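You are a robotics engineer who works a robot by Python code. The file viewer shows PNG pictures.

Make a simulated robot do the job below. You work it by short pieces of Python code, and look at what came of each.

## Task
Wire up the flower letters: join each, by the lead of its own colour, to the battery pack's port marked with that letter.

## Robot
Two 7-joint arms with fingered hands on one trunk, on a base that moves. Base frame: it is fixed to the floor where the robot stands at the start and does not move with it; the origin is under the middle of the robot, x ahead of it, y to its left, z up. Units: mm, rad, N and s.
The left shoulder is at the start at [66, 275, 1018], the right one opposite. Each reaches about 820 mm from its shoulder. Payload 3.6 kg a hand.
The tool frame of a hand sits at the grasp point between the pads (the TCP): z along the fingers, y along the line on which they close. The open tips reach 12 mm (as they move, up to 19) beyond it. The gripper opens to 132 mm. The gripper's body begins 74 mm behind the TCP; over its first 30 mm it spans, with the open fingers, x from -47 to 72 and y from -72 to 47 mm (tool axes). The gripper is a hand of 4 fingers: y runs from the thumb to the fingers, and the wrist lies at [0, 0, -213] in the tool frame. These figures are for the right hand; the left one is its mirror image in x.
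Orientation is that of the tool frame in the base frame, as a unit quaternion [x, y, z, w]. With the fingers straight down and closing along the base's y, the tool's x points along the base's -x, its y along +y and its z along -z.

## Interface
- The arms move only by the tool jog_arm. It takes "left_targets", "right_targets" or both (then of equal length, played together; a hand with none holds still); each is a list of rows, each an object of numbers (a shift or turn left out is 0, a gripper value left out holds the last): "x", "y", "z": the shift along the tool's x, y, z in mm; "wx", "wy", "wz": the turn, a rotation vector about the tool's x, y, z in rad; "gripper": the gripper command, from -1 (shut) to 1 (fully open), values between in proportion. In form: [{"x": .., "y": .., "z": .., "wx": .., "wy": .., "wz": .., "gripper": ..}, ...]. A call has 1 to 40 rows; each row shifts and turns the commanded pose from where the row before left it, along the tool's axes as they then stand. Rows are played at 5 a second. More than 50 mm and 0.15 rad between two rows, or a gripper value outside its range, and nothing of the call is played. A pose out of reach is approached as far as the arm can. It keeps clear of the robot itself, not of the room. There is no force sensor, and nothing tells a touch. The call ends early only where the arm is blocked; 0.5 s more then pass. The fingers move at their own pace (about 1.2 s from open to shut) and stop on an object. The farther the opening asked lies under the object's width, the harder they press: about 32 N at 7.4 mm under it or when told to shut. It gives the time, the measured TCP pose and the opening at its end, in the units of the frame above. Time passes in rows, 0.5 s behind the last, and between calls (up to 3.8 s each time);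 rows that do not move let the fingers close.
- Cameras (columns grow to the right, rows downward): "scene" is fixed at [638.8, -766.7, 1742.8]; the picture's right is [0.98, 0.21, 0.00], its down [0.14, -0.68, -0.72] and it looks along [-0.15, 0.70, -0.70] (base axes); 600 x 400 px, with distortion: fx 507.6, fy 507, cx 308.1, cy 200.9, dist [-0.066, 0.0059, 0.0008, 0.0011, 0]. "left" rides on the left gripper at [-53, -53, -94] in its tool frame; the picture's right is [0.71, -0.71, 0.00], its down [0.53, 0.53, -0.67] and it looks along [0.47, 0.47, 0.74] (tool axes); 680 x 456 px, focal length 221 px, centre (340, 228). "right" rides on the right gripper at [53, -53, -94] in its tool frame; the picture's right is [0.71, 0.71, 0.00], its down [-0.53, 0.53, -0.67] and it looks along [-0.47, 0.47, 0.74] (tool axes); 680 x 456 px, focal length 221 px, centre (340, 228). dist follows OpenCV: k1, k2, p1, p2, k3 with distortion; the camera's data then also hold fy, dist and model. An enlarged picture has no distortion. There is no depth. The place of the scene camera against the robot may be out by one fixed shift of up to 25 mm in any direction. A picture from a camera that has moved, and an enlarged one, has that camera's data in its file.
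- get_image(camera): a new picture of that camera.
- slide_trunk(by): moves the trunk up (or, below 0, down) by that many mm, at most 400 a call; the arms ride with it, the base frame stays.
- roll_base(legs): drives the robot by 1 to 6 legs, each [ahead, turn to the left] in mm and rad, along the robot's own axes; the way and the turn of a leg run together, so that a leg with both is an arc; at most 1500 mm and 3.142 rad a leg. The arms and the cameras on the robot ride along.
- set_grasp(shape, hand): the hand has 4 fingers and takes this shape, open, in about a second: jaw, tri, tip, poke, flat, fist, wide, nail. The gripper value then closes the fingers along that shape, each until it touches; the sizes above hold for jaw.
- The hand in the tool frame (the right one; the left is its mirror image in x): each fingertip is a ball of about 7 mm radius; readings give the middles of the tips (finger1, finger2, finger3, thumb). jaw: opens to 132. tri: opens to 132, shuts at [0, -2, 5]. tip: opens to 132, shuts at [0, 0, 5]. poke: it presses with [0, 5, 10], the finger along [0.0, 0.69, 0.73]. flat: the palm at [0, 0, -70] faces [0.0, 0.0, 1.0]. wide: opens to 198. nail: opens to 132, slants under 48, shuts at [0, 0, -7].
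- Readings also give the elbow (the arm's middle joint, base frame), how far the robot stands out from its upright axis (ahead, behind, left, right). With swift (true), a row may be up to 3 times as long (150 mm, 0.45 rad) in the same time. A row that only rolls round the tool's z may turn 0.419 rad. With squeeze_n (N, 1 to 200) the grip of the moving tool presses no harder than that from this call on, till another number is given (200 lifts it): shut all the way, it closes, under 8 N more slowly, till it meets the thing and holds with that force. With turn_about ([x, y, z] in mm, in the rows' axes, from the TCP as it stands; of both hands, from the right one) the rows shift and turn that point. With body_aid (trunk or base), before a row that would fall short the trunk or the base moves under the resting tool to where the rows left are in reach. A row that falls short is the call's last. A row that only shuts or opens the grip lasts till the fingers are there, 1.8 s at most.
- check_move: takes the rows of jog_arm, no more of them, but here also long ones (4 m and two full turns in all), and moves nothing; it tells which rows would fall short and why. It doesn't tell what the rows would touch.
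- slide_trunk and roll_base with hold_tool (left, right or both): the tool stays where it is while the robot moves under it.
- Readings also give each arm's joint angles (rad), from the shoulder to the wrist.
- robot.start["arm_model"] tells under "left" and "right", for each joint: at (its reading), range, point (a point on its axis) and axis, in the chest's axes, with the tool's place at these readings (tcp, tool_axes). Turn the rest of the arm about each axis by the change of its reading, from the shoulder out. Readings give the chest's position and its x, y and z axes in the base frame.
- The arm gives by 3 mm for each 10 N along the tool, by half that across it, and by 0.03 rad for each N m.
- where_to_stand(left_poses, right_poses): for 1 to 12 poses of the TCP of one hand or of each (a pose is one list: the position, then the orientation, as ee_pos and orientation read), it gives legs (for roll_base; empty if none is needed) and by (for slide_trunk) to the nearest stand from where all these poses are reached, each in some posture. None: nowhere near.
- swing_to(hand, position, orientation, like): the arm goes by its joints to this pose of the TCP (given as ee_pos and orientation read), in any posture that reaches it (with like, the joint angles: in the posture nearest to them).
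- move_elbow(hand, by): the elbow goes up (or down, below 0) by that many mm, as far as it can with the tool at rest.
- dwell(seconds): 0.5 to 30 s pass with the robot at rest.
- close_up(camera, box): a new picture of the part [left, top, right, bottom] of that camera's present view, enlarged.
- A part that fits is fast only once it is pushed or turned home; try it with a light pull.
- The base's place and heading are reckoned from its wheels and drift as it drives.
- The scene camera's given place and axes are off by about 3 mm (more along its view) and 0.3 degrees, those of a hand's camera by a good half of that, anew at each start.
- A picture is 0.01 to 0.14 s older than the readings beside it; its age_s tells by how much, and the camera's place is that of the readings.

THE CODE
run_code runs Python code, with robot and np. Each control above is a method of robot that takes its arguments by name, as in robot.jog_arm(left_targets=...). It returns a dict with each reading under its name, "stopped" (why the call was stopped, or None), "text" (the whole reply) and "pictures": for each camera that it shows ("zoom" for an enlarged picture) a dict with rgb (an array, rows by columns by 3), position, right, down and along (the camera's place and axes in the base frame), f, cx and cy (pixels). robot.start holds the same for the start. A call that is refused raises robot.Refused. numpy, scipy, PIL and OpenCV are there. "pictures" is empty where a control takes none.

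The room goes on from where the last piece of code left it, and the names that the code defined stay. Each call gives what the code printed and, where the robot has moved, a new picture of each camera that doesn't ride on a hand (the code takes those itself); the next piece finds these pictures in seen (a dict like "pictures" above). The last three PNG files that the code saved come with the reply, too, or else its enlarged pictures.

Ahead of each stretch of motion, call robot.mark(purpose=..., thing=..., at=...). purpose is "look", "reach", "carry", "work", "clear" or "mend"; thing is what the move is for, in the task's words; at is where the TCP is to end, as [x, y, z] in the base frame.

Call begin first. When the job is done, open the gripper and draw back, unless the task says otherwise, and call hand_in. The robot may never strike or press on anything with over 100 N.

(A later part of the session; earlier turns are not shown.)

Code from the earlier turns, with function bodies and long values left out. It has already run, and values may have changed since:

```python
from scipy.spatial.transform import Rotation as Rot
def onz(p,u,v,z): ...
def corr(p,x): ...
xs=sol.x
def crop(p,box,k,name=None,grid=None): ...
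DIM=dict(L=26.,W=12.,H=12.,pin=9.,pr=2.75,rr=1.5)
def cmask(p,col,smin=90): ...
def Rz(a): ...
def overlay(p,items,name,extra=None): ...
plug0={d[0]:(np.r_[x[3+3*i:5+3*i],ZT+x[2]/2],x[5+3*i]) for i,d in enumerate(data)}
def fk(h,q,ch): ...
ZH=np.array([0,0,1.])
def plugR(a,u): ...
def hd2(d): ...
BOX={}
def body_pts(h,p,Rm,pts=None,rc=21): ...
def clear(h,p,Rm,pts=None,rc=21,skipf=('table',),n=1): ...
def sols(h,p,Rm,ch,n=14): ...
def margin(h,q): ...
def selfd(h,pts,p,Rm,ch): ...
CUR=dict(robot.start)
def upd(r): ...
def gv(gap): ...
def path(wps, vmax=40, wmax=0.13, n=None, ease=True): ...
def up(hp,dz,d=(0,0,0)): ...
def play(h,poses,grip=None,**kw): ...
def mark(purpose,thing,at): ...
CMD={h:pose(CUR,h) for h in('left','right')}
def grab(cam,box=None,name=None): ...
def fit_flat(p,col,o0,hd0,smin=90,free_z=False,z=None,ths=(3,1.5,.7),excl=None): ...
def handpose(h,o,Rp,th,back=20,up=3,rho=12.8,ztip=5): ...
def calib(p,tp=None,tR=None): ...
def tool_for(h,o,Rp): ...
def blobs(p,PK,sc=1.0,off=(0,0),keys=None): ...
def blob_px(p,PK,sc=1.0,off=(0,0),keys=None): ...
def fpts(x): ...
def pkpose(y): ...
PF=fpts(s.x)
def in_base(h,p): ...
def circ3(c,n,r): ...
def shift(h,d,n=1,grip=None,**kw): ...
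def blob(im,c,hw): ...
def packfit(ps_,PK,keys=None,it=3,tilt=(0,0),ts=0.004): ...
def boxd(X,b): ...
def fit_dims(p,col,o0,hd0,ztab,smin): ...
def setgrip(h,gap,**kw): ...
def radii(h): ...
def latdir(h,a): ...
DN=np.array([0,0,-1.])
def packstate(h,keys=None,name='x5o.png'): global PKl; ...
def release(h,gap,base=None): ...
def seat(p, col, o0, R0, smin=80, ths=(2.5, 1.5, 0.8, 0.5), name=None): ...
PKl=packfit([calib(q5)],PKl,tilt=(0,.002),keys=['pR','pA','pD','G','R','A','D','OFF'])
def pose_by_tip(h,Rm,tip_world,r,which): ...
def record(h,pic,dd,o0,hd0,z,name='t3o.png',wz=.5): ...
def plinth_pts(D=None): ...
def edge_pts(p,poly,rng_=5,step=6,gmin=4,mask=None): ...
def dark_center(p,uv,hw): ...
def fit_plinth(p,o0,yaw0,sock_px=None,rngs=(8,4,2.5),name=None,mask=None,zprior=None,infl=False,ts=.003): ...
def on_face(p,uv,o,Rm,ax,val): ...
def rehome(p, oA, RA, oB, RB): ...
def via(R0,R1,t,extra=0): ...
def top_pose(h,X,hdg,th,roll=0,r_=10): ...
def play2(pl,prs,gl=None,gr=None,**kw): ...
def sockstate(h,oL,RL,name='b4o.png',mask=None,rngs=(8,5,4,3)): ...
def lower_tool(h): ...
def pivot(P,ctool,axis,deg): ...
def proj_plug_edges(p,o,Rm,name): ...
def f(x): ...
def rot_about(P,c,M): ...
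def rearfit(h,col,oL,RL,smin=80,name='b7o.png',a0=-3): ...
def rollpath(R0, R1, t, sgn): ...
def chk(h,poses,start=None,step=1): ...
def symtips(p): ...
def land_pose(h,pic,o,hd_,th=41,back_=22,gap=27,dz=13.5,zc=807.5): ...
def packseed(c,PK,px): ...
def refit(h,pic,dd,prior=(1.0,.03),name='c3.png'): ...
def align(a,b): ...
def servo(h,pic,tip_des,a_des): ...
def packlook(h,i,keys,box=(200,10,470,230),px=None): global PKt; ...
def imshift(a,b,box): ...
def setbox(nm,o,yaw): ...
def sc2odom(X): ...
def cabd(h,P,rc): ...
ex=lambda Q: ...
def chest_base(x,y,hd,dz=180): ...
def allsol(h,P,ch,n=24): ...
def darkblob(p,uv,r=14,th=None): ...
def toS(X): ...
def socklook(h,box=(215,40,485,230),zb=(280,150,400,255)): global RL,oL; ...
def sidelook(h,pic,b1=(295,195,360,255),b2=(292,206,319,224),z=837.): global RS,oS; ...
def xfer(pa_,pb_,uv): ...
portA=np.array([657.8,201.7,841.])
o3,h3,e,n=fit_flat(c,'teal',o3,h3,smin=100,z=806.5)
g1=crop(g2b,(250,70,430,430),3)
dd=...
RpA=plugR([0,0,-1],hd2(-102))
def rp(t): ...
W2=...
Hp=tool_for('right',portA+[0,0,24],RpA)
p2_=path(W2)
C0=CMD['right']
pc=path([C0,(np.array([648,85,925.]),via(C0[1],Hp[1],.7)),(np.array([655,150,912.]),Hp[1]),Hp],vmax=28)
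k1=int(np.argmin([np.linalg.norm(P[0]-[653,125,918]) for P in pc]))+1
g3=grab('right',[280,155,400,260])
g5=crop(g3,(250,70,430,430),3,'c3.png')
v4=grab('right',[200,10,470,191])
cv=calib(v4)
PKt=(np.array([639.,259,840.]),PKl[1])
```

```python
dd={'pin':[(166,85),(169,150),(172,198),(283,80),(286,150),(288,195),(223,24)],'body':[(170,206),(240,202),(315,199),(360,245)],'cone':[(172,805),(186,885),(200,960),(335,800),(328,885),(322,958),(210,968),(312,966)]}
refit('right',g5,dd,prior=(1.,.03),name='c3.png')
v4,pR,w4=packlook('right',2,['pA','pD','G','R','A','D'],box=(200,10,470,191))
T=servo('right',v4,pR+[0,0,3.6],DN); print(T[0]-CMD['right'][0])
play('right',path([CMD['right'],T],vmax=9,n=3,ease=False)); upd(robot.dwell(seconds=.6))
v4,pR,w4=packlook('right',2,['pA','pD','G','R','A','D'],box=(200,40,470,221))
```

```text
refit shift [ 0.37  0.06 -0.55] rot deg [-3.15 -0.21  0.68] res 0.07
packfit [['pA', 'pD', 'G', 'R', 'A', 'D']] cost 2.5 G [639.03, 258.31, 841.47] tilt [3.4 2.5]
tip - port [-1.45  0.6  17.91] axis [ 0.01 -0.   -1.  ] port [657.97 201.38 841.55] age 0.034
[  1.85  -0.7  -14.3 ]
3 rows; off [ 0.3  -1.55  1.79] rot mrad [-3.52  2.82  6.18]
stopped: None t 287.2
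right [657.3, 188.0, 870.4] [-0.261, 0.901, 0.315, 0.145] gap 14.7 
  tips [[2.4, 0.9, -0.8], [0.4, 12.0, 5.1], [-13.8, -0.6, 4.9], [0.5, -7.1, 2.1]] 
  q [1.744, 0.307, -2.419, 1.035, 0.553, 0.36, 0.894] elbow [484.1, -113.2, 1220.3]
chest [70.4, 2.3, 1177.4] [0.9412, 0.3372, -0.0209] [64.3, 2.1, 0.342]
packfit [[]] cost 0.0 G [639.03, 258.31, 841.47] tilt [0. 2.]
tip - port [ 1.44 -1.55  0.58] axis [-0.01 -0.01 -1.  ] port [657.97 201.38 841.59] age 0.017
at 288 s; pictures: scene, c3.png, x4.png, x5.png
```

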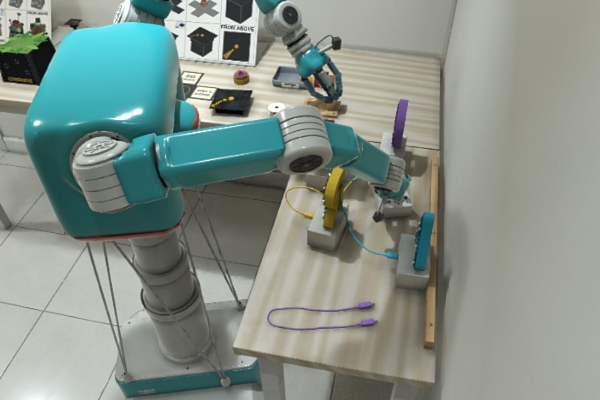

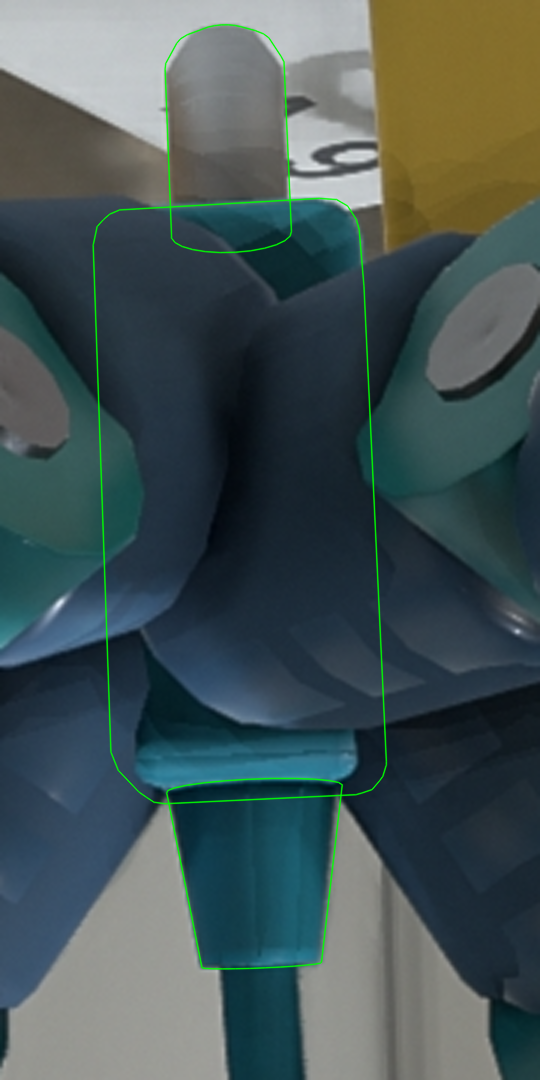

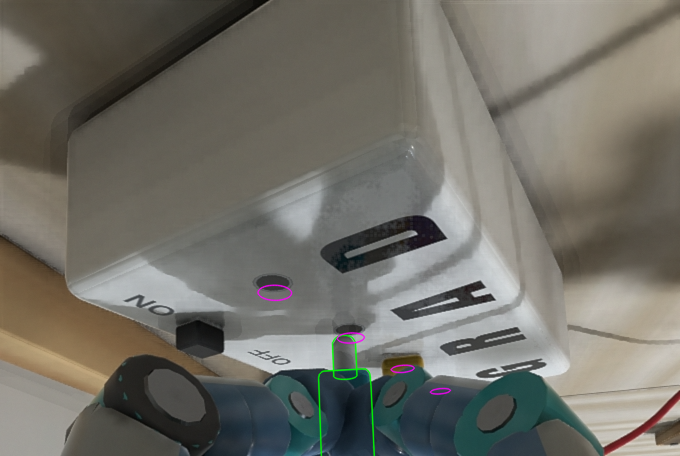

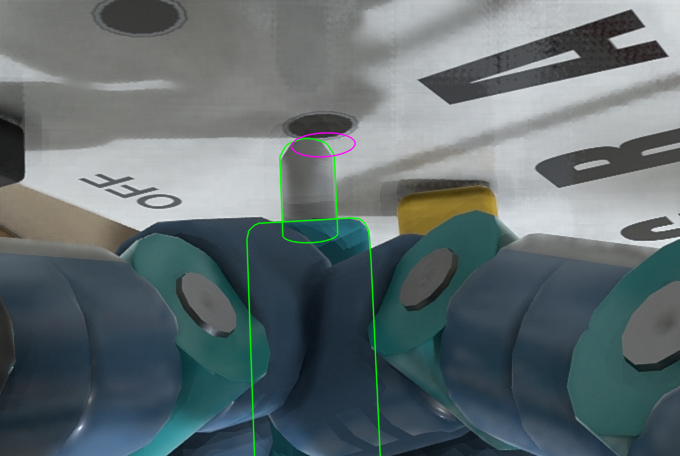

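```python
def packseed_auto(c,PK,keys):
    best_=None
    for dz in(0,-1,1,-2,2,-3,3):
        for dx in(0,-1.5,1.5):
            P=(PK[0]+[dx,0,dz],PK[1]); n=len(blobs(c,P,keys=keys))
            if best_ is None or n>best_[0]: best_=(n,P)
    return best_[1]
def packlook(h,i,keys,box=(200,10,470,230)):
    global PKt
    v=grab(h,box); c=calib(v); PKt=packfit([c],packseed_auto(c,PKt,keys),tilt=(0,.002),keys=keys)
    o,Rm=in_base(h,v); pR=PKt[0]+30*i*PKt[1][:,0]; print('tip - port',o+9.7*Rm[:,0]-pR,'axis',Rm[:,0],'port',pR)
    C=[circ3(PKt[0]+30*j*PKt[1][:,0]+[0,0,.4],ZH,3.3) for j in range(4)]
    overlay(c,[(o,Rm,DIM)],'x4.png',C)
    w=grab(h,[285,150,399,226]); overlay(calib(w),[(o,Rm,DIM)],'x5.png',C[i:i+1]); return v,pR,w
v4,pR,w4=packlook('right',2,['pA','pD','G','R','A','D','OFF'],box=(200,40,470,221))
pL=grab('left',[340,50,400,100],'c1.png')
```

```text
packfit [['pD', 'R', 'A', 'D']] cost 0.2 G [638.97, 258.12, 839.79] tilt [-1.   3.5]
tip - port [ 1.5  -1.37  2.16] axis [-0.01 -0.01 -1.  ] port [657.91 201.19 840.01]
at 293 s; pictures: x4.png, x5.png, c1.png
```

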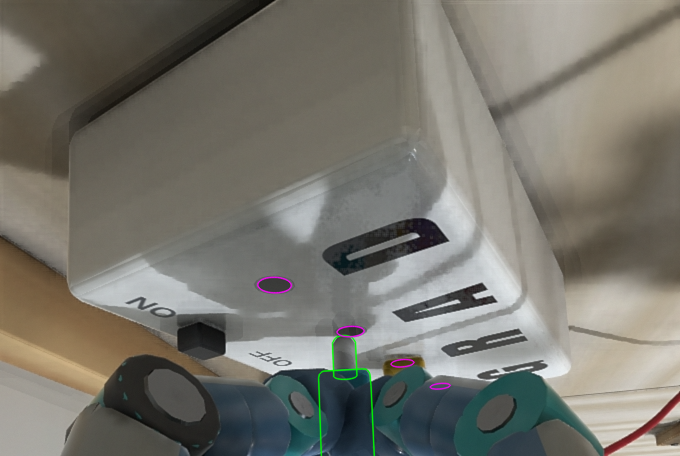

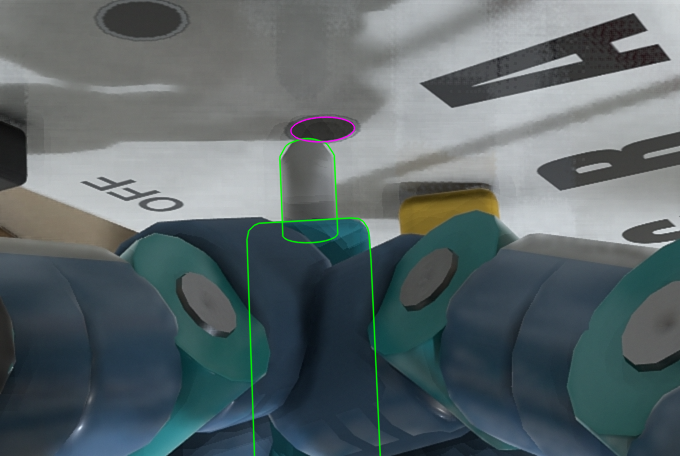

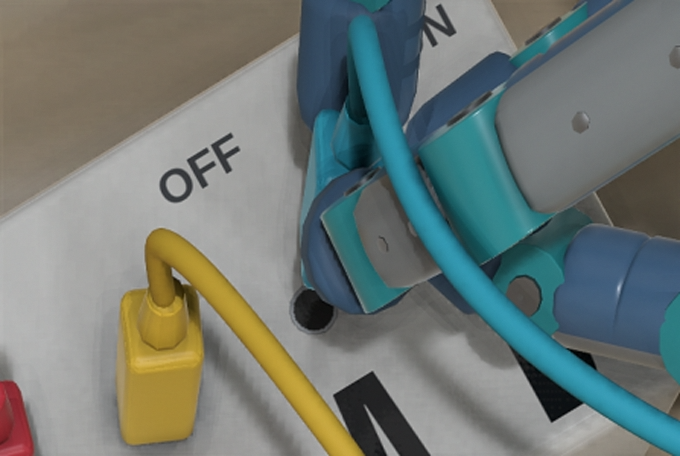

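```python
vL=grab('left',[305,35,425,135]); cL=calib(vL)
PKL=(np.array([639.,259,840.]),PKl[1])
PKL=packseed(cL,PKL,{'pA':xfer(calib(pL),cL,(313,311))}) 
PKL=packfit([cL],packseed_auto(cL,PKL,['pA','G','R','A','OFF']),tilt=(0,.002),keys=['pA','G','R','A','OFF'])
def leftcheck(pic,i,box=(340,50,400,100),name='c1.png'):
    o,Rm=in_base('right',pic); M=PKL[1]@PKt[1].T; w=grab('left',box); c=calib(w)
    pL_=PKL[0]+30*i*PKL[1][:,0]; pR_=PKt[0]+30*i*PKt[1][:,0]
    overlay(c,[(pL_+M@(o-pR_),M@Rm,DIM)],name,[circ3(pL_+[0,0,.4],ZH,3.3)]); return w
w=leftcheck(v4,2)
```

```text
seed [ 1.56 -0.36  0.89  0.  ] 0.07784602539256227
packfit [['G', 'R']] cost 0.0 G [640.53, 259.18, 843.03] tilt [-0.  2.]
at 296 s; pictures: c1.png
```

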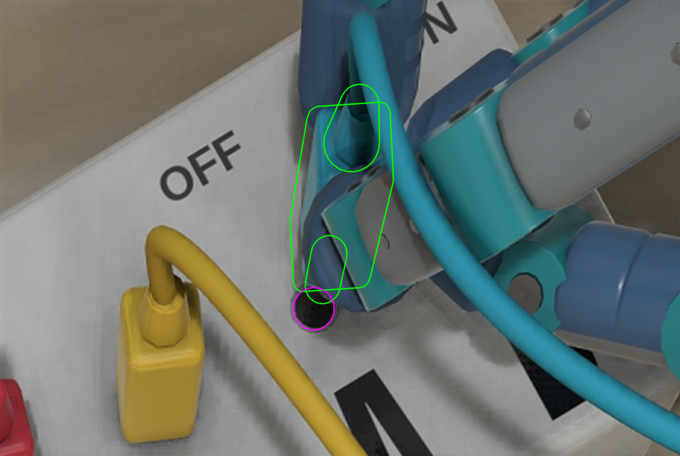

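```python
mark('work','teal lead plug into port A',CMD['right'][0]+[0,0,-12])
B0=(CMD['right'][0]+[-1.3,2.3,0],CMD['right'][1]); ld=latdir('right',DN); print(ld)
play('right',[(B0[0]+d*DN+l*ld,B0[1]) for d,l in [(0,0),(1.5,0),(4,0),(7,.2),(10,.5),(12.5,.8),(14,.9)]])
v4,pR,w4=packlook('right',2,['pD','R','A','D'],box=(200,40,470,221)); w=leftcheck(v4,2)
```

```text
[0.16 0.99 0.  ]
7 rows; off [ 0.76 -0.44  8.09] rot mrad [ 8.13 -3.45  1.63]
stopped: None t 297.9
right [656.6, 192.3, 862.7] [-0.259, 0.899, 0.319, 0.15] gap 14.7 
  tips [[2.4, 0.9, -0.8], [-0.1, 12.8, 3.9], [-13.6, 0.1, 4.3], [0.5, -7.1, 2.1]] 
  q [1.712, 0.291, -2.407, 1.002, 0.55, 0.351, 0.883] elbow [483.8, -108.5, 1208.1]
chest [69.7, 3.3, 1176.4] [0.9412, 0.3373, -0.0198] [64.3, 2.1, 0.342]
packfit [['pD', 'A', 'D']] cost 5.3 G [641.93, 257.45, 841.48] tilt [-20.8   1.3]
tip - port [ 0.92  4.65 -7.08] axis [-0.    0.01 -1.  ] port [658.52 199.79 841.91]
at 300 s; pictures: scene, x4.png, x5.png, c1.png
```

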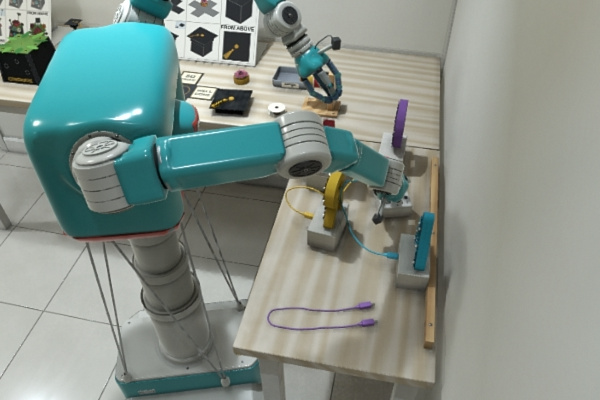

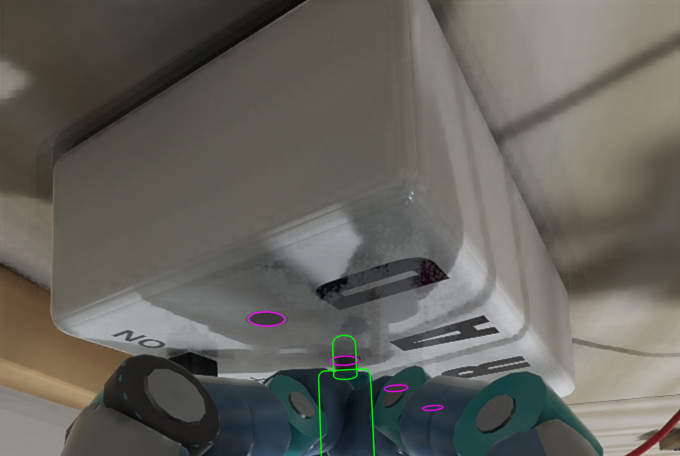

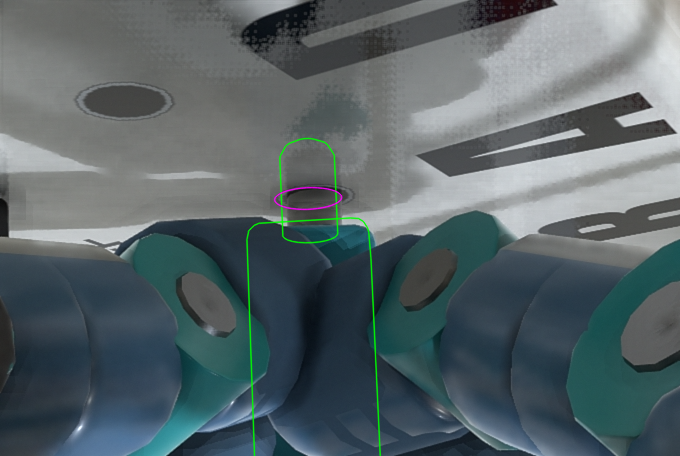

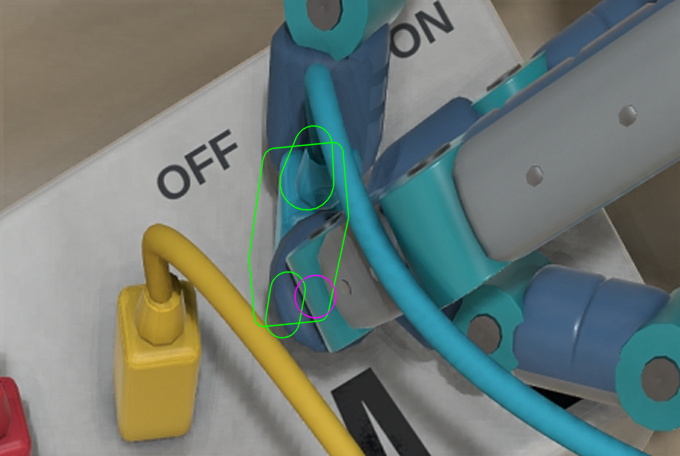

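```python
play('right',[(B0[0]+d*DN+l*ld,B0[1]) for d,l in [(15.5,.3),(17,0),(18.5,0)]])
w5=grab('right',[285,150,399,226],'x5.png'); g4=grab('right',None,'c2.png'); w=grab('left',(340,50,400,100),'c1.png')
```

```text
3 rows; off [ 0.1  -1.55  7.19] rot mrad [ 5.17 -1.87  1.45]
stopped: None t 302.8
right [655.8, 190.3, 857.3] [-0.259, 0.9, 0.318, 0.149] gap 14.7 
  tips [[2.4, 0.9, -0.8], [-0.1, 12.8, 3.9], [-13.6, 0.1, 4.3], [0.5, -7.1, 2.1]] 
  q [1.703, 0.293, -2.402, 1.002, 0.548, 0.344, 0.874] elbow [483.5, -114.3, 1205.9]
chest [69.9, 3.4, 1176.4] [0.9412, 0.3373, -0.0199] [64.3, 2.1, 0.342]
at 304 s; pictures: scene, x5.png, c2.png, c1.png
```

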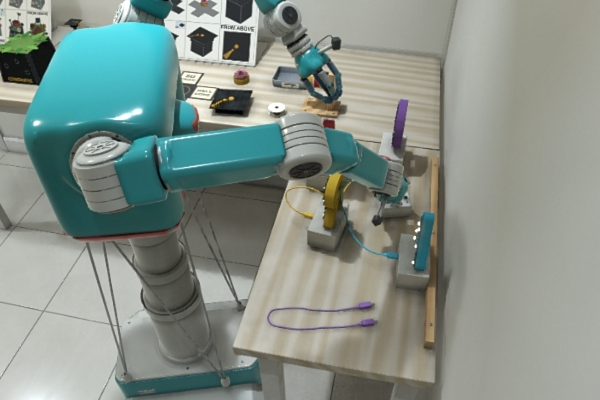

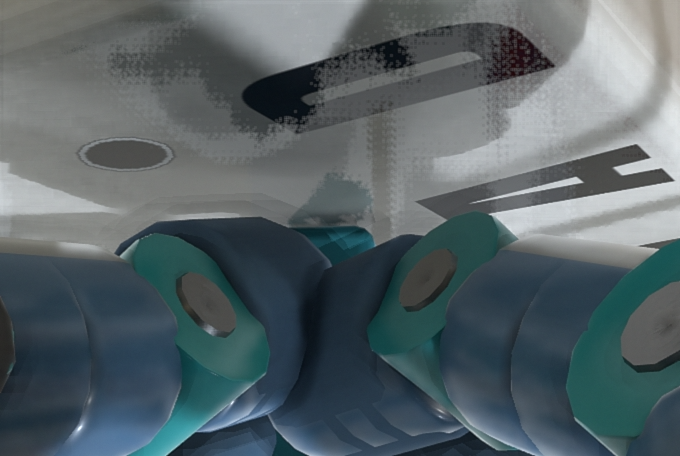

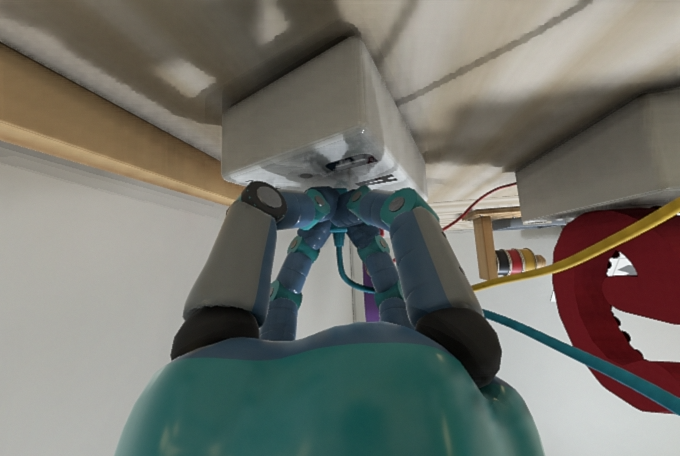

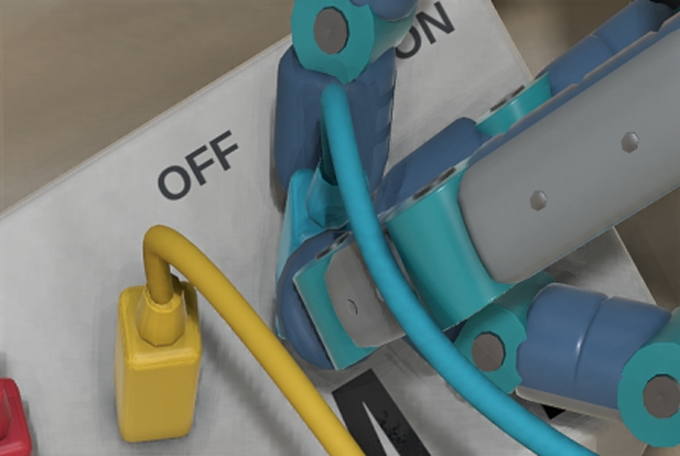

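```python
play('right',[(B0[0]+d*DN+l*ld,B0[1]) for d,l in [(15,-.4),(11.5,-.7)]])
w6=grab('right',[285,150,399,226],'x5.png'); print('portD moved',imshift(w5,w6,(70,135,180,175)),'plug moved',imshift(w5,w6,(320,225,375,255)))
s=grab('scene',[350,180,450,290],'s1.png')
```

```text
2 rows; off [-0.29 -1.36  0.39] rot mrad [ 0.2   1.63 -0.19]
stopped: None t 306.3
right [655.3, 189.8, 857.5] [-0.258, 0.901, 0.316, 0.147] gap 14.5 
  tips [[2.4, 0.9, -0.8], [-0.1, 12.8, 3.9], [-13.6, 0.1, 4.3], [0.5, -7.1, 2.1]] 
  q [1.712, 0.293, -2.409, 1.011, 0.546, 0.347, 0.887] elbow [486.7, -112.0, 1207.3]
chest [70.0, 3.3, 1176.4] [0.9412, 0.3372, -0.0212] [64.3, 2.1, 0.342]
portD moved (-5, -2, 0.96) plug moved (-5, -4, 0.85)
at 307 s; pictures: scene, x5.png, s1.png
```

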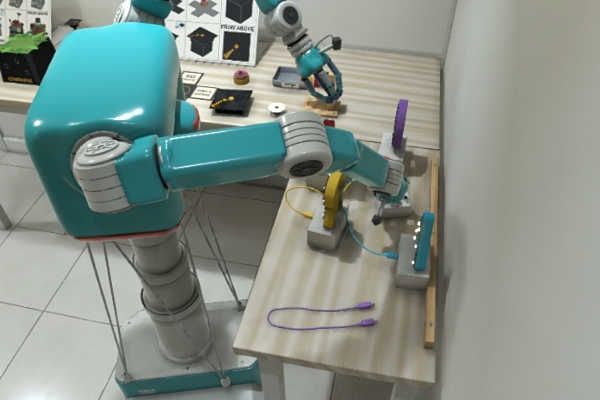

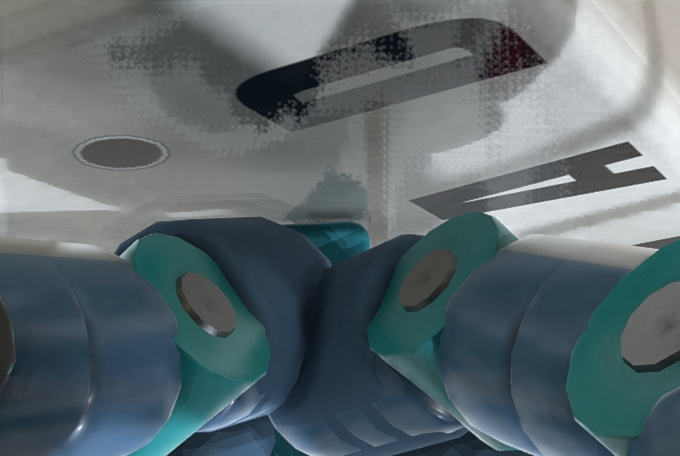

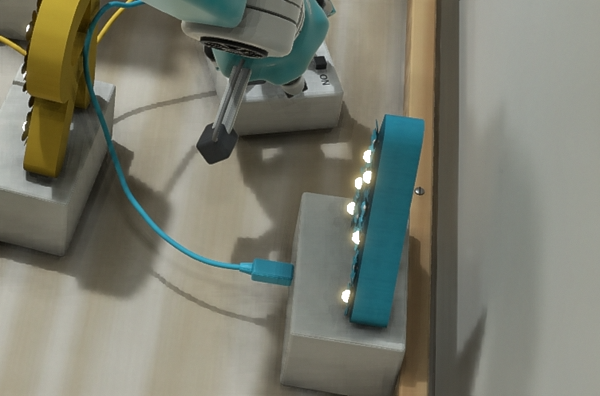

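```python
mark('clear','teal lead plug in port A',CMD['right'][0]-80*CMD['right'][1][:,2])
P=(B0[0]+12*DN-.5*ld,B0[1]); play('right',[P,P],[None,gv(27)],squeeze_n=1.5); print(radii('right'))
if min(radii('right')[1:3])<18: upd(robot.dwell(seconds=.6)); print(radii('right'))
w7=grab('right',[280,155,400,260],'c3.png'); pL=grab('left',[300,20,460,140],'c1.png')
```

```text
2 rows; off [ 0.48 -0.95  3.79] rot mrad [ 2.86 -0.59  1.79]
stopped: None t 308.3
right [656.1, 190.4, 860.4] [-0.259, 0.9, 0.317, 0.148] gap 26.4 
  tips [[19.5, -0.1, 4.7], [0.6, 21.0, 4.9], [-21.7, -0.3, 5.2], [0.0, -18.6, 4.9]] 
  q [1.714, 0.293, -2.409, 1.009, 0.546, 0.349, 0.885] elbow [485.1, -114.2, 1206.5]
chest [69.8, 3.8, 1176.6] [0.9412, 0.3372, -0.0206] [64.3, 2.1, 0.342]
[19.5, 21.0, 21.7, 18.6]
at 308 s; pictures: scene, c3.png, c1.png
```

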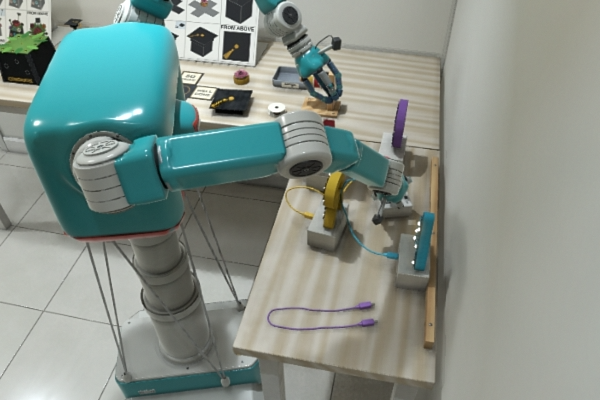

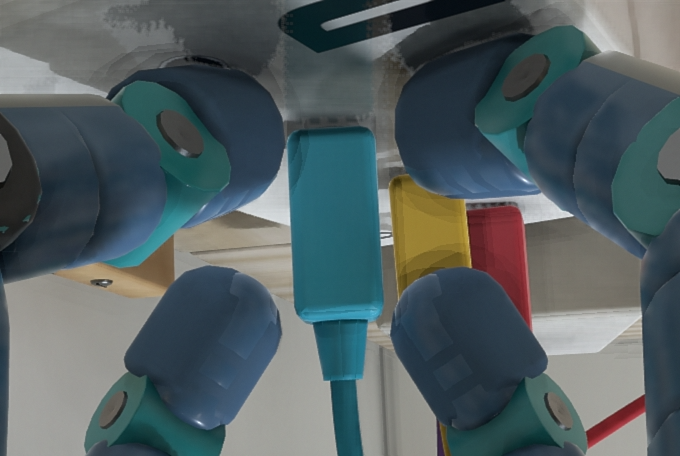

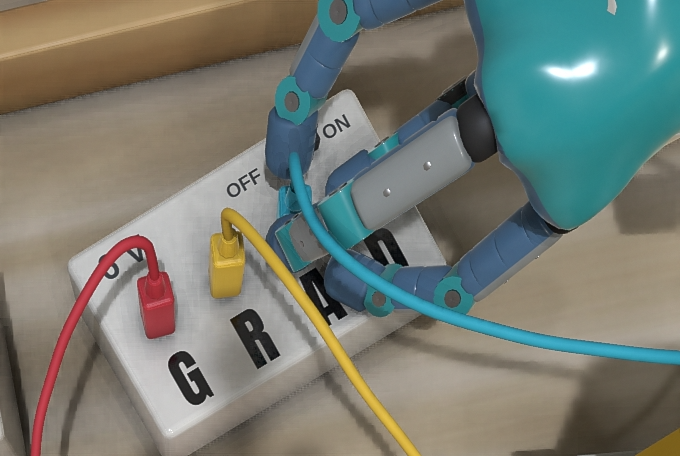

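```python
print(CUR['stands out'],CUR['trunk travel left (down, up)'])
s=grab('scene',[255,280,390,345]); cs=corr(s,xs); m=cmask(s,'purple',60)
from scipy.sparse.csgraph import dijkstra
from scipy.sparse import coo_matrix
yy,xx=np.nonzero(m); Xw=np.array([onz(cs,u,v,803.5) for u,v in zip(xx[::2],yy[::2])])[:,:2]
from scipy.spatial import cKDTree
tr=cKDTree(Xw); pairs=tr.query_pairs(6,output_type='ndarray'); dist=np.linalg.norm(Xw[pairs[:,0]]-Xw[pairs[:,1]],axis=1)
Gm=coo_matrix((dist,(pairs[:,0],pairs[:,1])),shape=(len(Xw),)*2)
ends=[(plug0[n][0]-34*Rz(plug0[n][1])[:,0])[:2] for n in('purA','purB')]; i0,i1=[tr.query(e)[1] for e in ends]
print('lead length between reliefs',dijkstra(Gm,directed=False,indices=i0)[i1])
PU={}
s=grab('scene',[345,295,390,335]); cs=corr(s,xs)
for n in('purA','purB'):
    o_,h_,e,k=fit_flat(cs,'purple',*plug0[n],smin=70,z=807.1); PU[n]=(sc2odom(o_)+[0,-1,.4],h_-.012); print(n,o_,np.degrees(h_),e,k)
vL=grab('left',[190,70,330,180]); cL=calib(vL); oD,RD=fit_plinth(cL,np.array([607,388,840.]),np.radians(-3),None,rngs=(12,8,4),name='cR.png',zprior=840.)
```

```text
[664.0, 261.0, 378.0, 345.0] [-457.0, 219.0]
lead length between reliefs 401.78882203891914
purA [ 643.74 -124.06  807.1 ] 25.268285793626223 0.2514310312046017 135
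purB [ 655.28 -166.48  807.1 ] 23.537411464394626 0.26371752084552963 136
plinth [606.84, 386.02, 839.96] yaw -2.35 tilt [ 1.28 -0.17] infl -0.01 n 128 med res 0.44
at 308 s; pictures: cR.png
```

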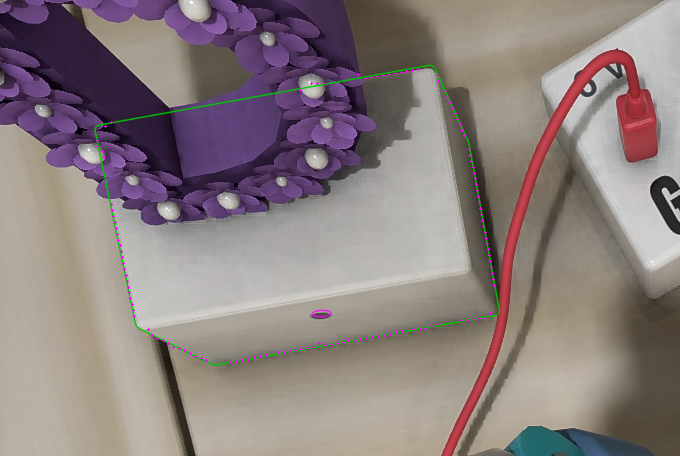

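```python
oD=np.array([606.5,386.5,839.]); RD=Rz(np.radians(-2.6)); setbox('D',oD,-2.6); setbox('G',np.array([425,274,839.]),-.7)
XtD=oD+45.5*RD[:,0]+[0,0,147]
def Dpose(h,gap=0,roll=0,th=41): return handpose(h,oD-gap*RD[:,0],RD@Rot.from_rotvec([np.radians(roll),0,0]).as_matrix(),th,back=20.5,up=3,rho=9.5)
for roll in(-15,0,15): print(roll,clear('right',*Dpose('right',25,roll),rc=14,n=3))
def segd(a0,a1,b0,b1):
    t=np.linspace(0,1,12)[:,None]; A=a0+(a1-a0)*t; B=b0+(b1-b0)*t; return np.linalg.norm(A[:,None]-B[None],axis=2).min()
def armd(pa,Pa,pb,Pb):
    sa=[(pa[1],pa[3]),(pa[3],pa[5]),(pa[5],Pa[0]-60*Pa[1][:,2])]; sb=[(pb[1],pb[3]),(pb[3],pb[5]),(pb[5],Pb[0]-60*Pb[1][:,2])]
    return min(segd(*a,*b) for a in sa for b in sb)
def scored(h,P,ch,n,rc=14):
    out=[]
    for q in sols(h,*P,ch,n):
        pts=fk(h,q,ch)[2]; X,rad,k=body_pts(h,*P,pts,rc); mm=k>=4; c=min((boxd(X[mm],bb)-rad[mm]).min() for bb in BOX.values())
        out.append((min(margin(h,q)*100,c,selfd(h,pts,*P,ch)*.5),q,pts,c))
    return sorted(out,key=lambda t:-t[0])
import time; t0=time.time()
for (x,y,hd) in [(64,2,45),(100,60,35),(100,60,50),(130,100,30),(130,100,45),(160,60,40),(160,120,25),(160,120,40),(120,160,20),(120,160,35)]:
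    ch=chest_base(x,y,hd); PR=Dpose('right',10); SR=scored('right',PR,ch,14)
    bl=None
    for hdl,th in((-10,45),(10,35),(-25,50)):
        PL=top_pose('left',XtD,hdl,th); SL=scored('left',PL,ch,5)
        if SL and (bl is None or SL[0][0]>bl[0][0]): bl=(SL[0],PL,hdl,th)
    print((x,y,hd),'R',(round(SR[0][0]),SR[0][1].round(2).tolist(),SR[0][2][3].round().tolist(),round(SR[0][3])) if SR else None,'L',(round(bl[0][0]),bl[2:],bl[0][1][3].round(2)) if bl else None,'arms',round(armd(SR[0][2],PR,bl[0][2],bl[1])) if SR and bl else None)
print(time.time()-t0)
```

```text
-15 [(24.5, 'Dp', 'finger'), (27.9, 'Gp', 'finger'), (37.1, 'Gl', 'finger')]
0 [(22.2, 'Gp', 'finger'), (24.5, 'Dp', 'finger'), (24.7, 'Gl', 'palm')]
15 [(1.6, 'Gl', 'palm'), (15.6, 'Gp', 'finger'), (24.5, 'Dp', 'finger')]
(64, 2, 45) R None L (30, (10, 35), np.float64(0.43)) arms None
(100, 60, 35) R (19, [1.58, -0.21, -2.05, 0.64, 1.22, -1.3, -1.85], [413.0, 141.0, 1130.0], 22) L (74, (-25, 50), np.float64(0.87)) arms 174
(100, 60, 50) R (28, [1.61, 0.21, -2.04, 1.21, 1.18, -1.43, -1.5], [499.0, 185.0, 1174.0], 28) L (17, (10, 35), np.float64(0.81)) arms 78
(130, 100, 30) R (19, [1.6, -0.17, -1.94, 0.92, 1.08, -1.41, -1.72], [458.0, 151.0, 1143.0], 19) L (88, (-25, 50), np.float64(1.33)) arms 174
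(130, 100, 45) R (31, [1.7, 0.12, -2.11, 1.33, 1.24, -1.41, -1.38], [510.0, 209.0, 1193.0], 31) L (57, (-10, 45), np.float64(1.05)) arms 126
(160, 60, 40) R (16, [1.82, -0.25, -2.36, 0.94, 1.63, -1.22, -1.58], [446.0, 181.0, 1185.0], 31) L (79, (-10, 45), np.float64(1.35)) arms 142
(160, 120, 25) R (16, [1.64, -0.24, -1.93, 0.98, 1.07, -1.43, -1.68], [471.0, 156.0, 1146.0], 19) L (57, (-25, 50), np.float64(1.62)) arms 142
(160, 120, 40) R (31, [1.73, 0.02, -2.09, 1.35, 1.25, -1.43, -1.36], [519.0, 213.0, 1193.0], 31) L (65, (-25, 50), np.float64(1.24)) arms 155
(120, 160, 20) R (9, [1.45, -0.12, -1.69, 1.07, -2.43, 1.53, 1.3], [462.0, 134.0, 1110.0], 9) L (94, (-25, 50), np.float64(1.58)) arms 174
(120, 160, 35) R (30, [1.68, 0.11, -2.04, 1.42, 1.1, -1.44, -1.41], [511.0, 203.0, 1187.0], 30) L (44, (-25, 50), np.float64(1.14)) arms 152
5.5670435428619385
at 308 s; pictures: none, as the robot has not moved
```

```python
portD=np.array([667.4,172.8,841.]); BOX['plugA']=(np.array([658,201.3,866.]),np.eye(3),np.array([7,7,25.]))
keys={'purA':handpose('right',PU['purA'][0],Rz(PU['purA'][1]),41,back=22,up=1,rho=14.5),'purB':handpose('right',PU['purB'][0],Rz(PU['purB'][1]),41,back=22,up=1,rho=14.5),
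 'portD':handpose('right',portD,plugR([0,0,-1],hd2(-102)),41,back=20.5,up=3,rho=9.5),'free50':handpose('right',np.array([610,-70,807.5]),Rz(np.radians(50)),41,back=22,up=1,rho=14.5),'free0':handpose('right',np.array([620,-110,807.5]),Rz(np.radians(0)),41,back=22,up=1,rho=14.5)}
for b in [(130,100,40),(120,140,36),(100,120,42),(150,110,38)]:
    ch=chest_base(*b); print('base',b)
    for k,P in list(keys.items())+[('sockD',Dpose('right',10))]:
        S_=scored('right',P,ch,16); S1=[s_ for s_ in S_ if s_[1][5]<0 and s_[1][6]<0 and s_[1][0]>1]
        print('  ',k,[(round(s_[0]),s_[1].round(2).tolist(),s_[2][3].round().tolist()) for s_ in (S_[:1]+S1[:1])])
s=grab('scene',[60,230,330,400],'s1.png')
```

```text
base (130, 100, 40)
   purA [(18, [-0.97, 1.2, -0.03, 2.32, -0.36, -0.64, -2.35], [379.0, -412.0, 1134.0]), (3, [1.04, 1.68, -2.54, 2.34, -0.82, -1.19, -1.35], [580.0, -288.0, 1220.0])]
   purB [(22, [0.23, 1.83, -1.68, 2.29, 2.27, 1.0, 1.8], [537.0, -330.0, 1233.0]), (3, [1.0, 1.77, -2.54, 2.26, -0.92, -1.09, -1.25], [561.0, -307.0, 1234.0])]
   portD [(47, [0.25, 1.12, -0.51, 2.05, 1.02, -0.83, -0.71], [566.0, -257.0, 1042.0]), (44, [1.03, 1.42, -1.59, 2.07, 0.69, -0.35, -0.0], [628.0, -215.0, 1185.0])]
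   free50 [(23, [-0.91, 0.81, 0.19, 2.28, -2.31, 0.46, -0.87], [298.0, -394.0, 1057.0]), (2, [1.08, 1.7, -2.54, 2.3, -1.14, -0.92, -1.45], [577.0, -291.0, 1227.0])]
   free0 [(4, [-0.72, 0.76, -0.17, 2.47, -0.34, -1.22, -2.58], [318.0, -367.0, 1007.0]), (0, [2.96, 2.35, 2.11, 2.37, -0.4, -1.43, -1.73], [507.0, -332.0, 1137.0])]
   sockD [(20, [1.86, -0.11, -2.36, 1.2, -1.61, 1.16, 1.71], [449.0, 211.0, 1213.0]), (-18, [1.1, 0.08, -1.24, 1.21, 0.26, -1.85, -1.96], [512.0, 125.0, 1034.0])]
base (120, 140, 36)
   purA [(28, [-0.84, 1.63, -0.31, 2.24, -0.67, -0.7, -1.73], [439.0, -358.0, 1202.0])]
   purB [(35, [-0.77, 0.44, 0.52, 2.16, -2.27, 0.74, -0.95], [206.0, -302.0, 979.0]), (0, [2.97, 2.0, 1.94, 2.05, -0.98, -0.82, -1.26], [484.0, -316.0, 1241.0])]
   portD [(47, [1.08, 1.43, -1.64, 2.02, 0.92, -0.27, -0.27], [596.0, -206.0, 1192.0]), (47, [1.08, 1.43, -1.64, 2.02, 0.92, -0.27, -0.27], [596.0, -206.0, 1192.0])]
   free50 [(31, [-0.7, 0.42, 0.47, 2.2, -1.98, 0.93, -1.45], [218.0, -287.0, 960.0]), (12, [2.85, 2.05, 2.16, 2.1, -1.3, -0.57, -1.4], [481.0, -319.0, 1228.0])]
   free0 [(12, [2.84, 2.3, 2.27, 2.32, 2.73, 1.26, 1.37], [461.0, -326.0, 1155.0]), (8, [1.01, 1.49, -2.35, 2.44, -0.34, -1.51, -1.3], [575.0, -241.0, 1184.0])]
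   sockD [(3, [0.61, -0.22, -0.61, 1.32, -0.67, -1.73, -2.6], [388.0, 113.0, 937.0]), (-24, [1.04, 0.12, -1.23, 1.33, 0.2, -1.87, -2.02], [508.0, 122.0, 1021.0])]
base (100, 120, 42)
   purA [(31, [2.66, 2.05, 2.23, 2.15, -0.89, -0.9, -1.39], [501.0, -304.0, 1232.0]), (31, [2.66, 2.05, 2.23, 2.15, -0.89, -0.9, -1.39], [501.0, -304.0, 1232.0])]
   purB [(35, [-0.8, 1.83, -0.6, 2.16, -0.89, -0.88, -1.24], [499.0, -313.0, 1242.0]), (0, [2.27, 2.03, 2.57, 2.08, -1.01, -0.85, -1.23], [494.0, -309.0, 1243.0])]
   portD [(47, [0.09, 1.08, -0.28, 1.99, 1.13, -0.88, -0.92], [523.0, -244.0, 1028.0])]
   free50 [(31, [-0.75, 0.37, 0.53, 2.2, 1.16, -0.91, 1.7], [220.0, -293.0, 965.0])]
   free0 [(10, [-0.78, 0.61, 0.06, 2.41, -0.21, -1.08, -2.78], [260.0, -331.0, 998.0]), (6, [1.08, 1.48, -2.5, 2.43, -0.31, -1.55, -1.16], [595.0, -205.0, 1189.0])]
   sockD [(32, [1.71, 0.14, -2.15, 1.34, 1.21, -1.35, -1.42], [491.0, 205.0, 1198.0]), (32, [1.71, 0.14, -2.15, 1.34, 1.21, -1.35, -1.42], [491.0, 205.0, 1198.0])]
base (150, 110, 38)
   purA [(26, [2.67, 2.12, 2.25, 2.26, -0.84, -0.94, -1.6], [512.0, -348.0, 1210.0]), (26, [2.67, 2.12, 2.25, 2.26, -0.84, -0.94, -1.6], [512.0, -348.0, 1210.0])]
   purB [(23, [-0.8, 1.74, -0.54, 2.28, -0.83, -0.89, -1.49], [504.0, -363.0, 1223.0]), (0, [2.3, 2.1, 2.57, 2.2, -0.96, -0.87, -1.46], [501.0, -354.0, 1228.0])]
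   portD [(42, [0.25, 1.11, -0.54, 2.09, 0.98, -0.85, -0.68], [572.0, -259.0, 1037.0])]
   free50 [(21, [-0.94, 1.36, -0.12, 2.31, 2.55, 0.34, 0.82], [423.0, -404.0, 1160.0]), (6, [2.46, 2.15, 2.51, 2.23, -1.15, -0.58, -1.68], [501.0, -355.0, 1211.0])]
   free0 [(2, [-0.68, 0.97, -0.33, 2.49, -0.4, -1.3, -2.36], [372.0, -380.0, 1039.0]), (1, [1.1, 1.24, -2.54, 2.5, -0.25, -1.77, -1.1], [647.0, -192.0, 1151.0])]
   sockD [(1, [0.58, -0.39, -0.46, 1.22, 2.25, 1.66, 0.51], [373.0, 113.0, 945.0]), (0, [2.03, -0.31, -2.56, 1.22, 1.83, -0.97, -1.43], [407.0, 228.0, 1228.0])]
at 308 s; pictures: s1.png
```

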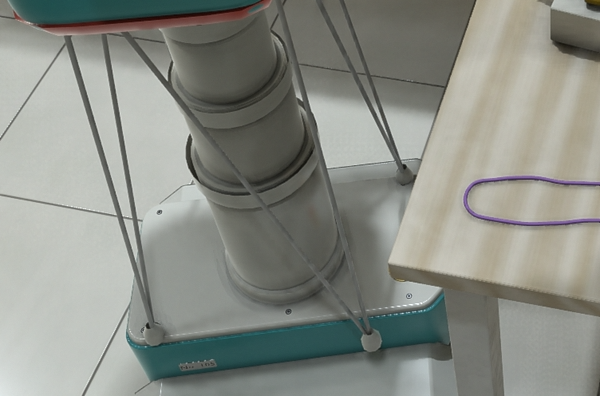

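```python
C0=CMD['right']; zt=C0[1][:,2]; Pk=keys['purB']; Hv=up(Pk,20)
def rp(t): return rollpath(C0[1],Hv[1],t,-1)[0]
ret=[(C0[0]-d*zt,C0[1]) for d in(6,20,45,70,85)]
W=[ret[-1],(np.array([640,50,930.]),rp((.1,.06))),(np.array([630,-50,925.]),rp((.4,.35))),(np.array([628,-150,890.]),rp((.85,.82))),Hv]
pr=path(W); print(len(pr),np.degrees(rollpath(C0[1],Hv[1],1,-1)[1]),[clear('right',*P,rc=22)[:2] for P in ret+pr]); chk('right',ret+pr+[Pk])
Hp=up(keys['portD'],22)
def rq(t): return rollpath(Pk[1],Hp[1],t,1)[0]
W2=[Pk,up(Pk,30),(np.array([625,-130,900.]),rq((.3,.35))),(np.array([625,-50,925.]),rq((.7,.75))),(np.array([645,60,920.]),rq((1,1))),Hp]
p2_=path(W2); print(len(p2_),np.degrees(rollpath(Pk[1],Hp[1],1,1)[1]),[clear('right',*P,rc=14)[0] for P in p2_]); chk('right',ret+pr+[Pk]+p2_,step=2)
```

```text
23 -140.88869163822525 [(-2.8, 'pack'), (0.9, 'plugA'), (11.8, 'plugA'), (34.5, 'plugA'), (46.8, 'Al'), (40.6, 'Al'), (39.0, 'Al'), (38.6, 'Al'), (41.5, 'Al'), (42.1, 'Al'), (42.9, 'Al'), (44.0, 'Al'), (45.3, 'Al'), (46.1, 'Al'), (48.7, 'Al'), (52.8, 'Al'), (57.6, 'Al'), (62.9, 'Al'), (68.4, 'Al'), (74.2, 'Al'), (80.3, 'Al'), (85.0, 'Ap'), (87.8, 'Ap'), (89.8, 'Ap'), (89.8, 'Ap'), (83.2, 'table'), (73.5, 'table'), (69.3, 'table')]
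every row is in reach
right fingertips at the last pose, as now bent (base frame): [[654.0, -185.0, 832.0], [637.0, -193.0, 810.0], [625.0, -166.0, 810.0], [643.0, -161.0, 831.0]]
26 139.37325981716853 [64.9, 93.2, 98.0, 96.3, 94.2, 91.9, 89.4, 86.7, 83.7, 81.4, 78.0, 73.6, 69.4, 65.4, 61.8, 59.1, 58.0, 54.5, 51.6, 49.6, 42.2, 31.9, 34.0, 34.5, 21.0, 11.9]
every row is in reach
right fingertips at the last pose, as now bent (base frame): [[649.0, 154.0, 870.0], [653.0, 176.0, 889.0], [682.0, 170.0, 889.0], [675.0, 150.0, 871.0]]
at 308 s; pictures: scene
```

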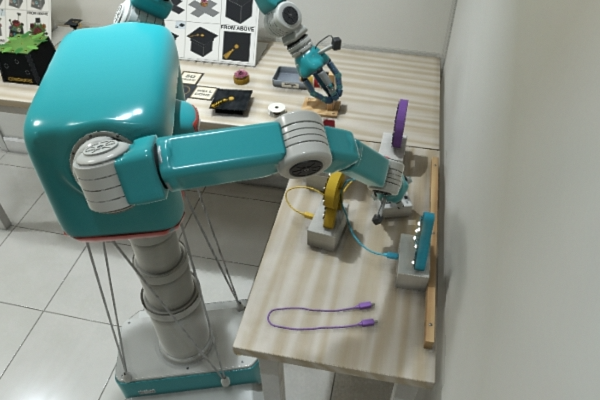

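```python
play('right',ret,[None,gv(30),None,None,None],squeeze_n=19)
g4=grab('right',None,'c2.png'); s=grab('scene',[300,150,450,290],'s1.png'); pL=grab('left',[280,0,680,268],'c1.png')
```

```text
5 rows; off [ 0.43 -2.71  3.15] rot mrad [-0.09  0.99  1.61]
stopped: None t 309.8
right [647.3, 133.8, 924.1] [-0.259, 0.901, 0.316, 0.147] gap 29.4 
  tips [[22.0, 0.1, 5.2], [0.6, 21.0, 4.9], [-21.7, -0.3, 5.2], [-0.6, -21.7, 4.9]] 
  q [1.88, 0.545, -2.379, 1.372, 0.525, 0.278, 0.82] elbow [492.7, -171.4, 1281.9]
chest [70.1, 3.9, 1176.6] [0.9412, 0.3373, -0.0209] [64.3, 2.1, 0.342]
at 310 s; pictures: scene, c2.png, s1.png, c1.png
```

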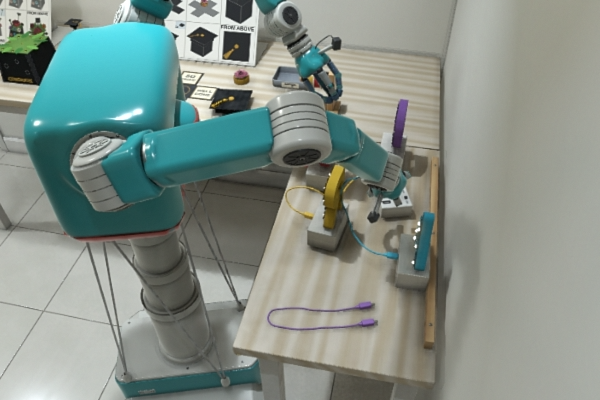

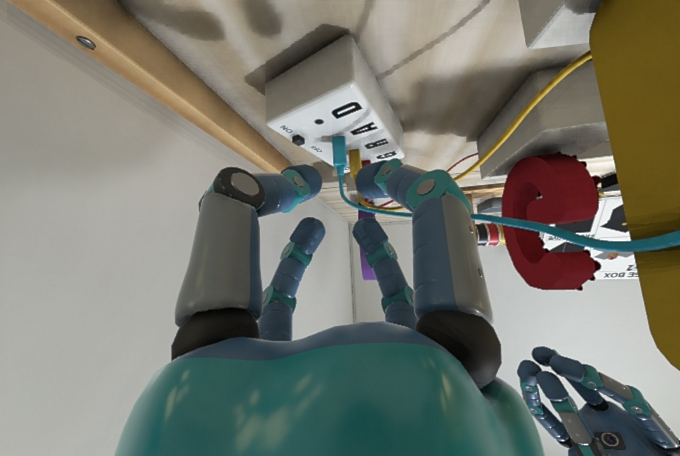

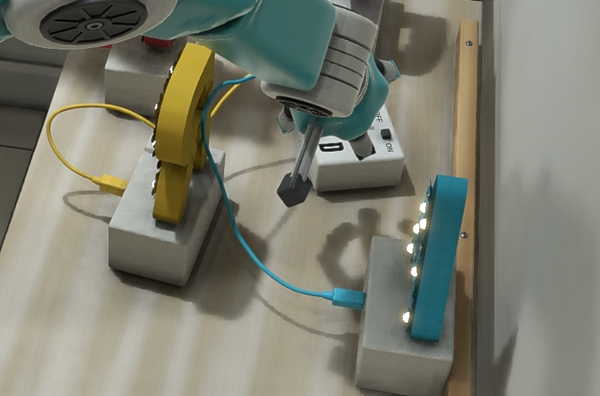

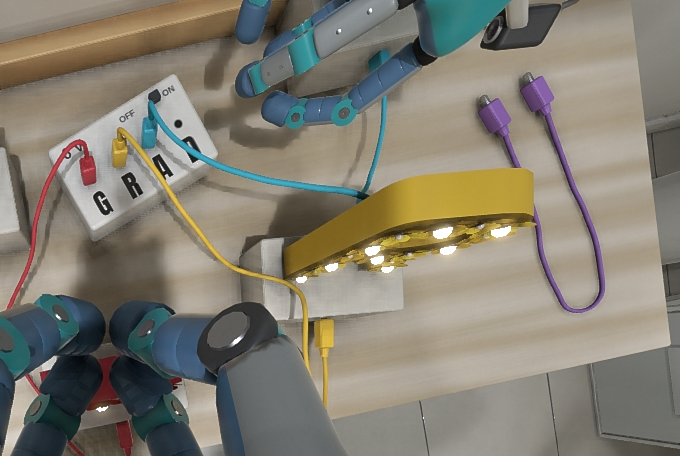

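```python
mark('reach','purple lead plug',Pk[0])
play('right',pr)
g4=grab('right',None,'c2.png'); p2=grab('right',[280,165,400,270]); c=calib(p2)
oY,hY,e,n=fit_flat(c,'purple',*PU['purB'],smin=80,z=807.3,ths=(5,3,1.5,.7)); print(oY,np.degrees(hY),e,n)
print(fit_flat(c,'purple',oY,hY,smin=80,free_z=True,ths=(1.5,.7)))
overlay(c,[(oY,Rz(hY),DIM)],'c3.png')
```

```text
23 rows; off [ 1.56 -1.    0.98] rot mrad [ 0.82 -1.72 -0.4 ]
stopped: None t 314.8
right [638.1, -177.6, 843.7] [0.893, -0.175, 0.345, -0.232] gap 29.4 
  tips [[22.0, 0.1, 5.2], [0.6, 21.0, 4.9], [-21.7, -0.3, 5.2], [-0.6, -21.7, 4.9]] 
  q [1.546, 1.178, -2.405, 2.066, -0.218, -0.843, -1.538] elbow [477.1, -385.5, 1237.5]
chest [68.9, 3.6, 1179.1] [0.9412, 0.3373, -0.0202] [64.3, 2.1, 0.342]
[ 653.29 -168.75  807.3 ] 21.349287212348692 0.15363932366436403 184
(array([ 655.25, -167.74,  799.01]), np.float64(0.372939069118376), 0.0771062875284989, 191)
at 315 s; pictures: scene, c2.png, c3.png
```

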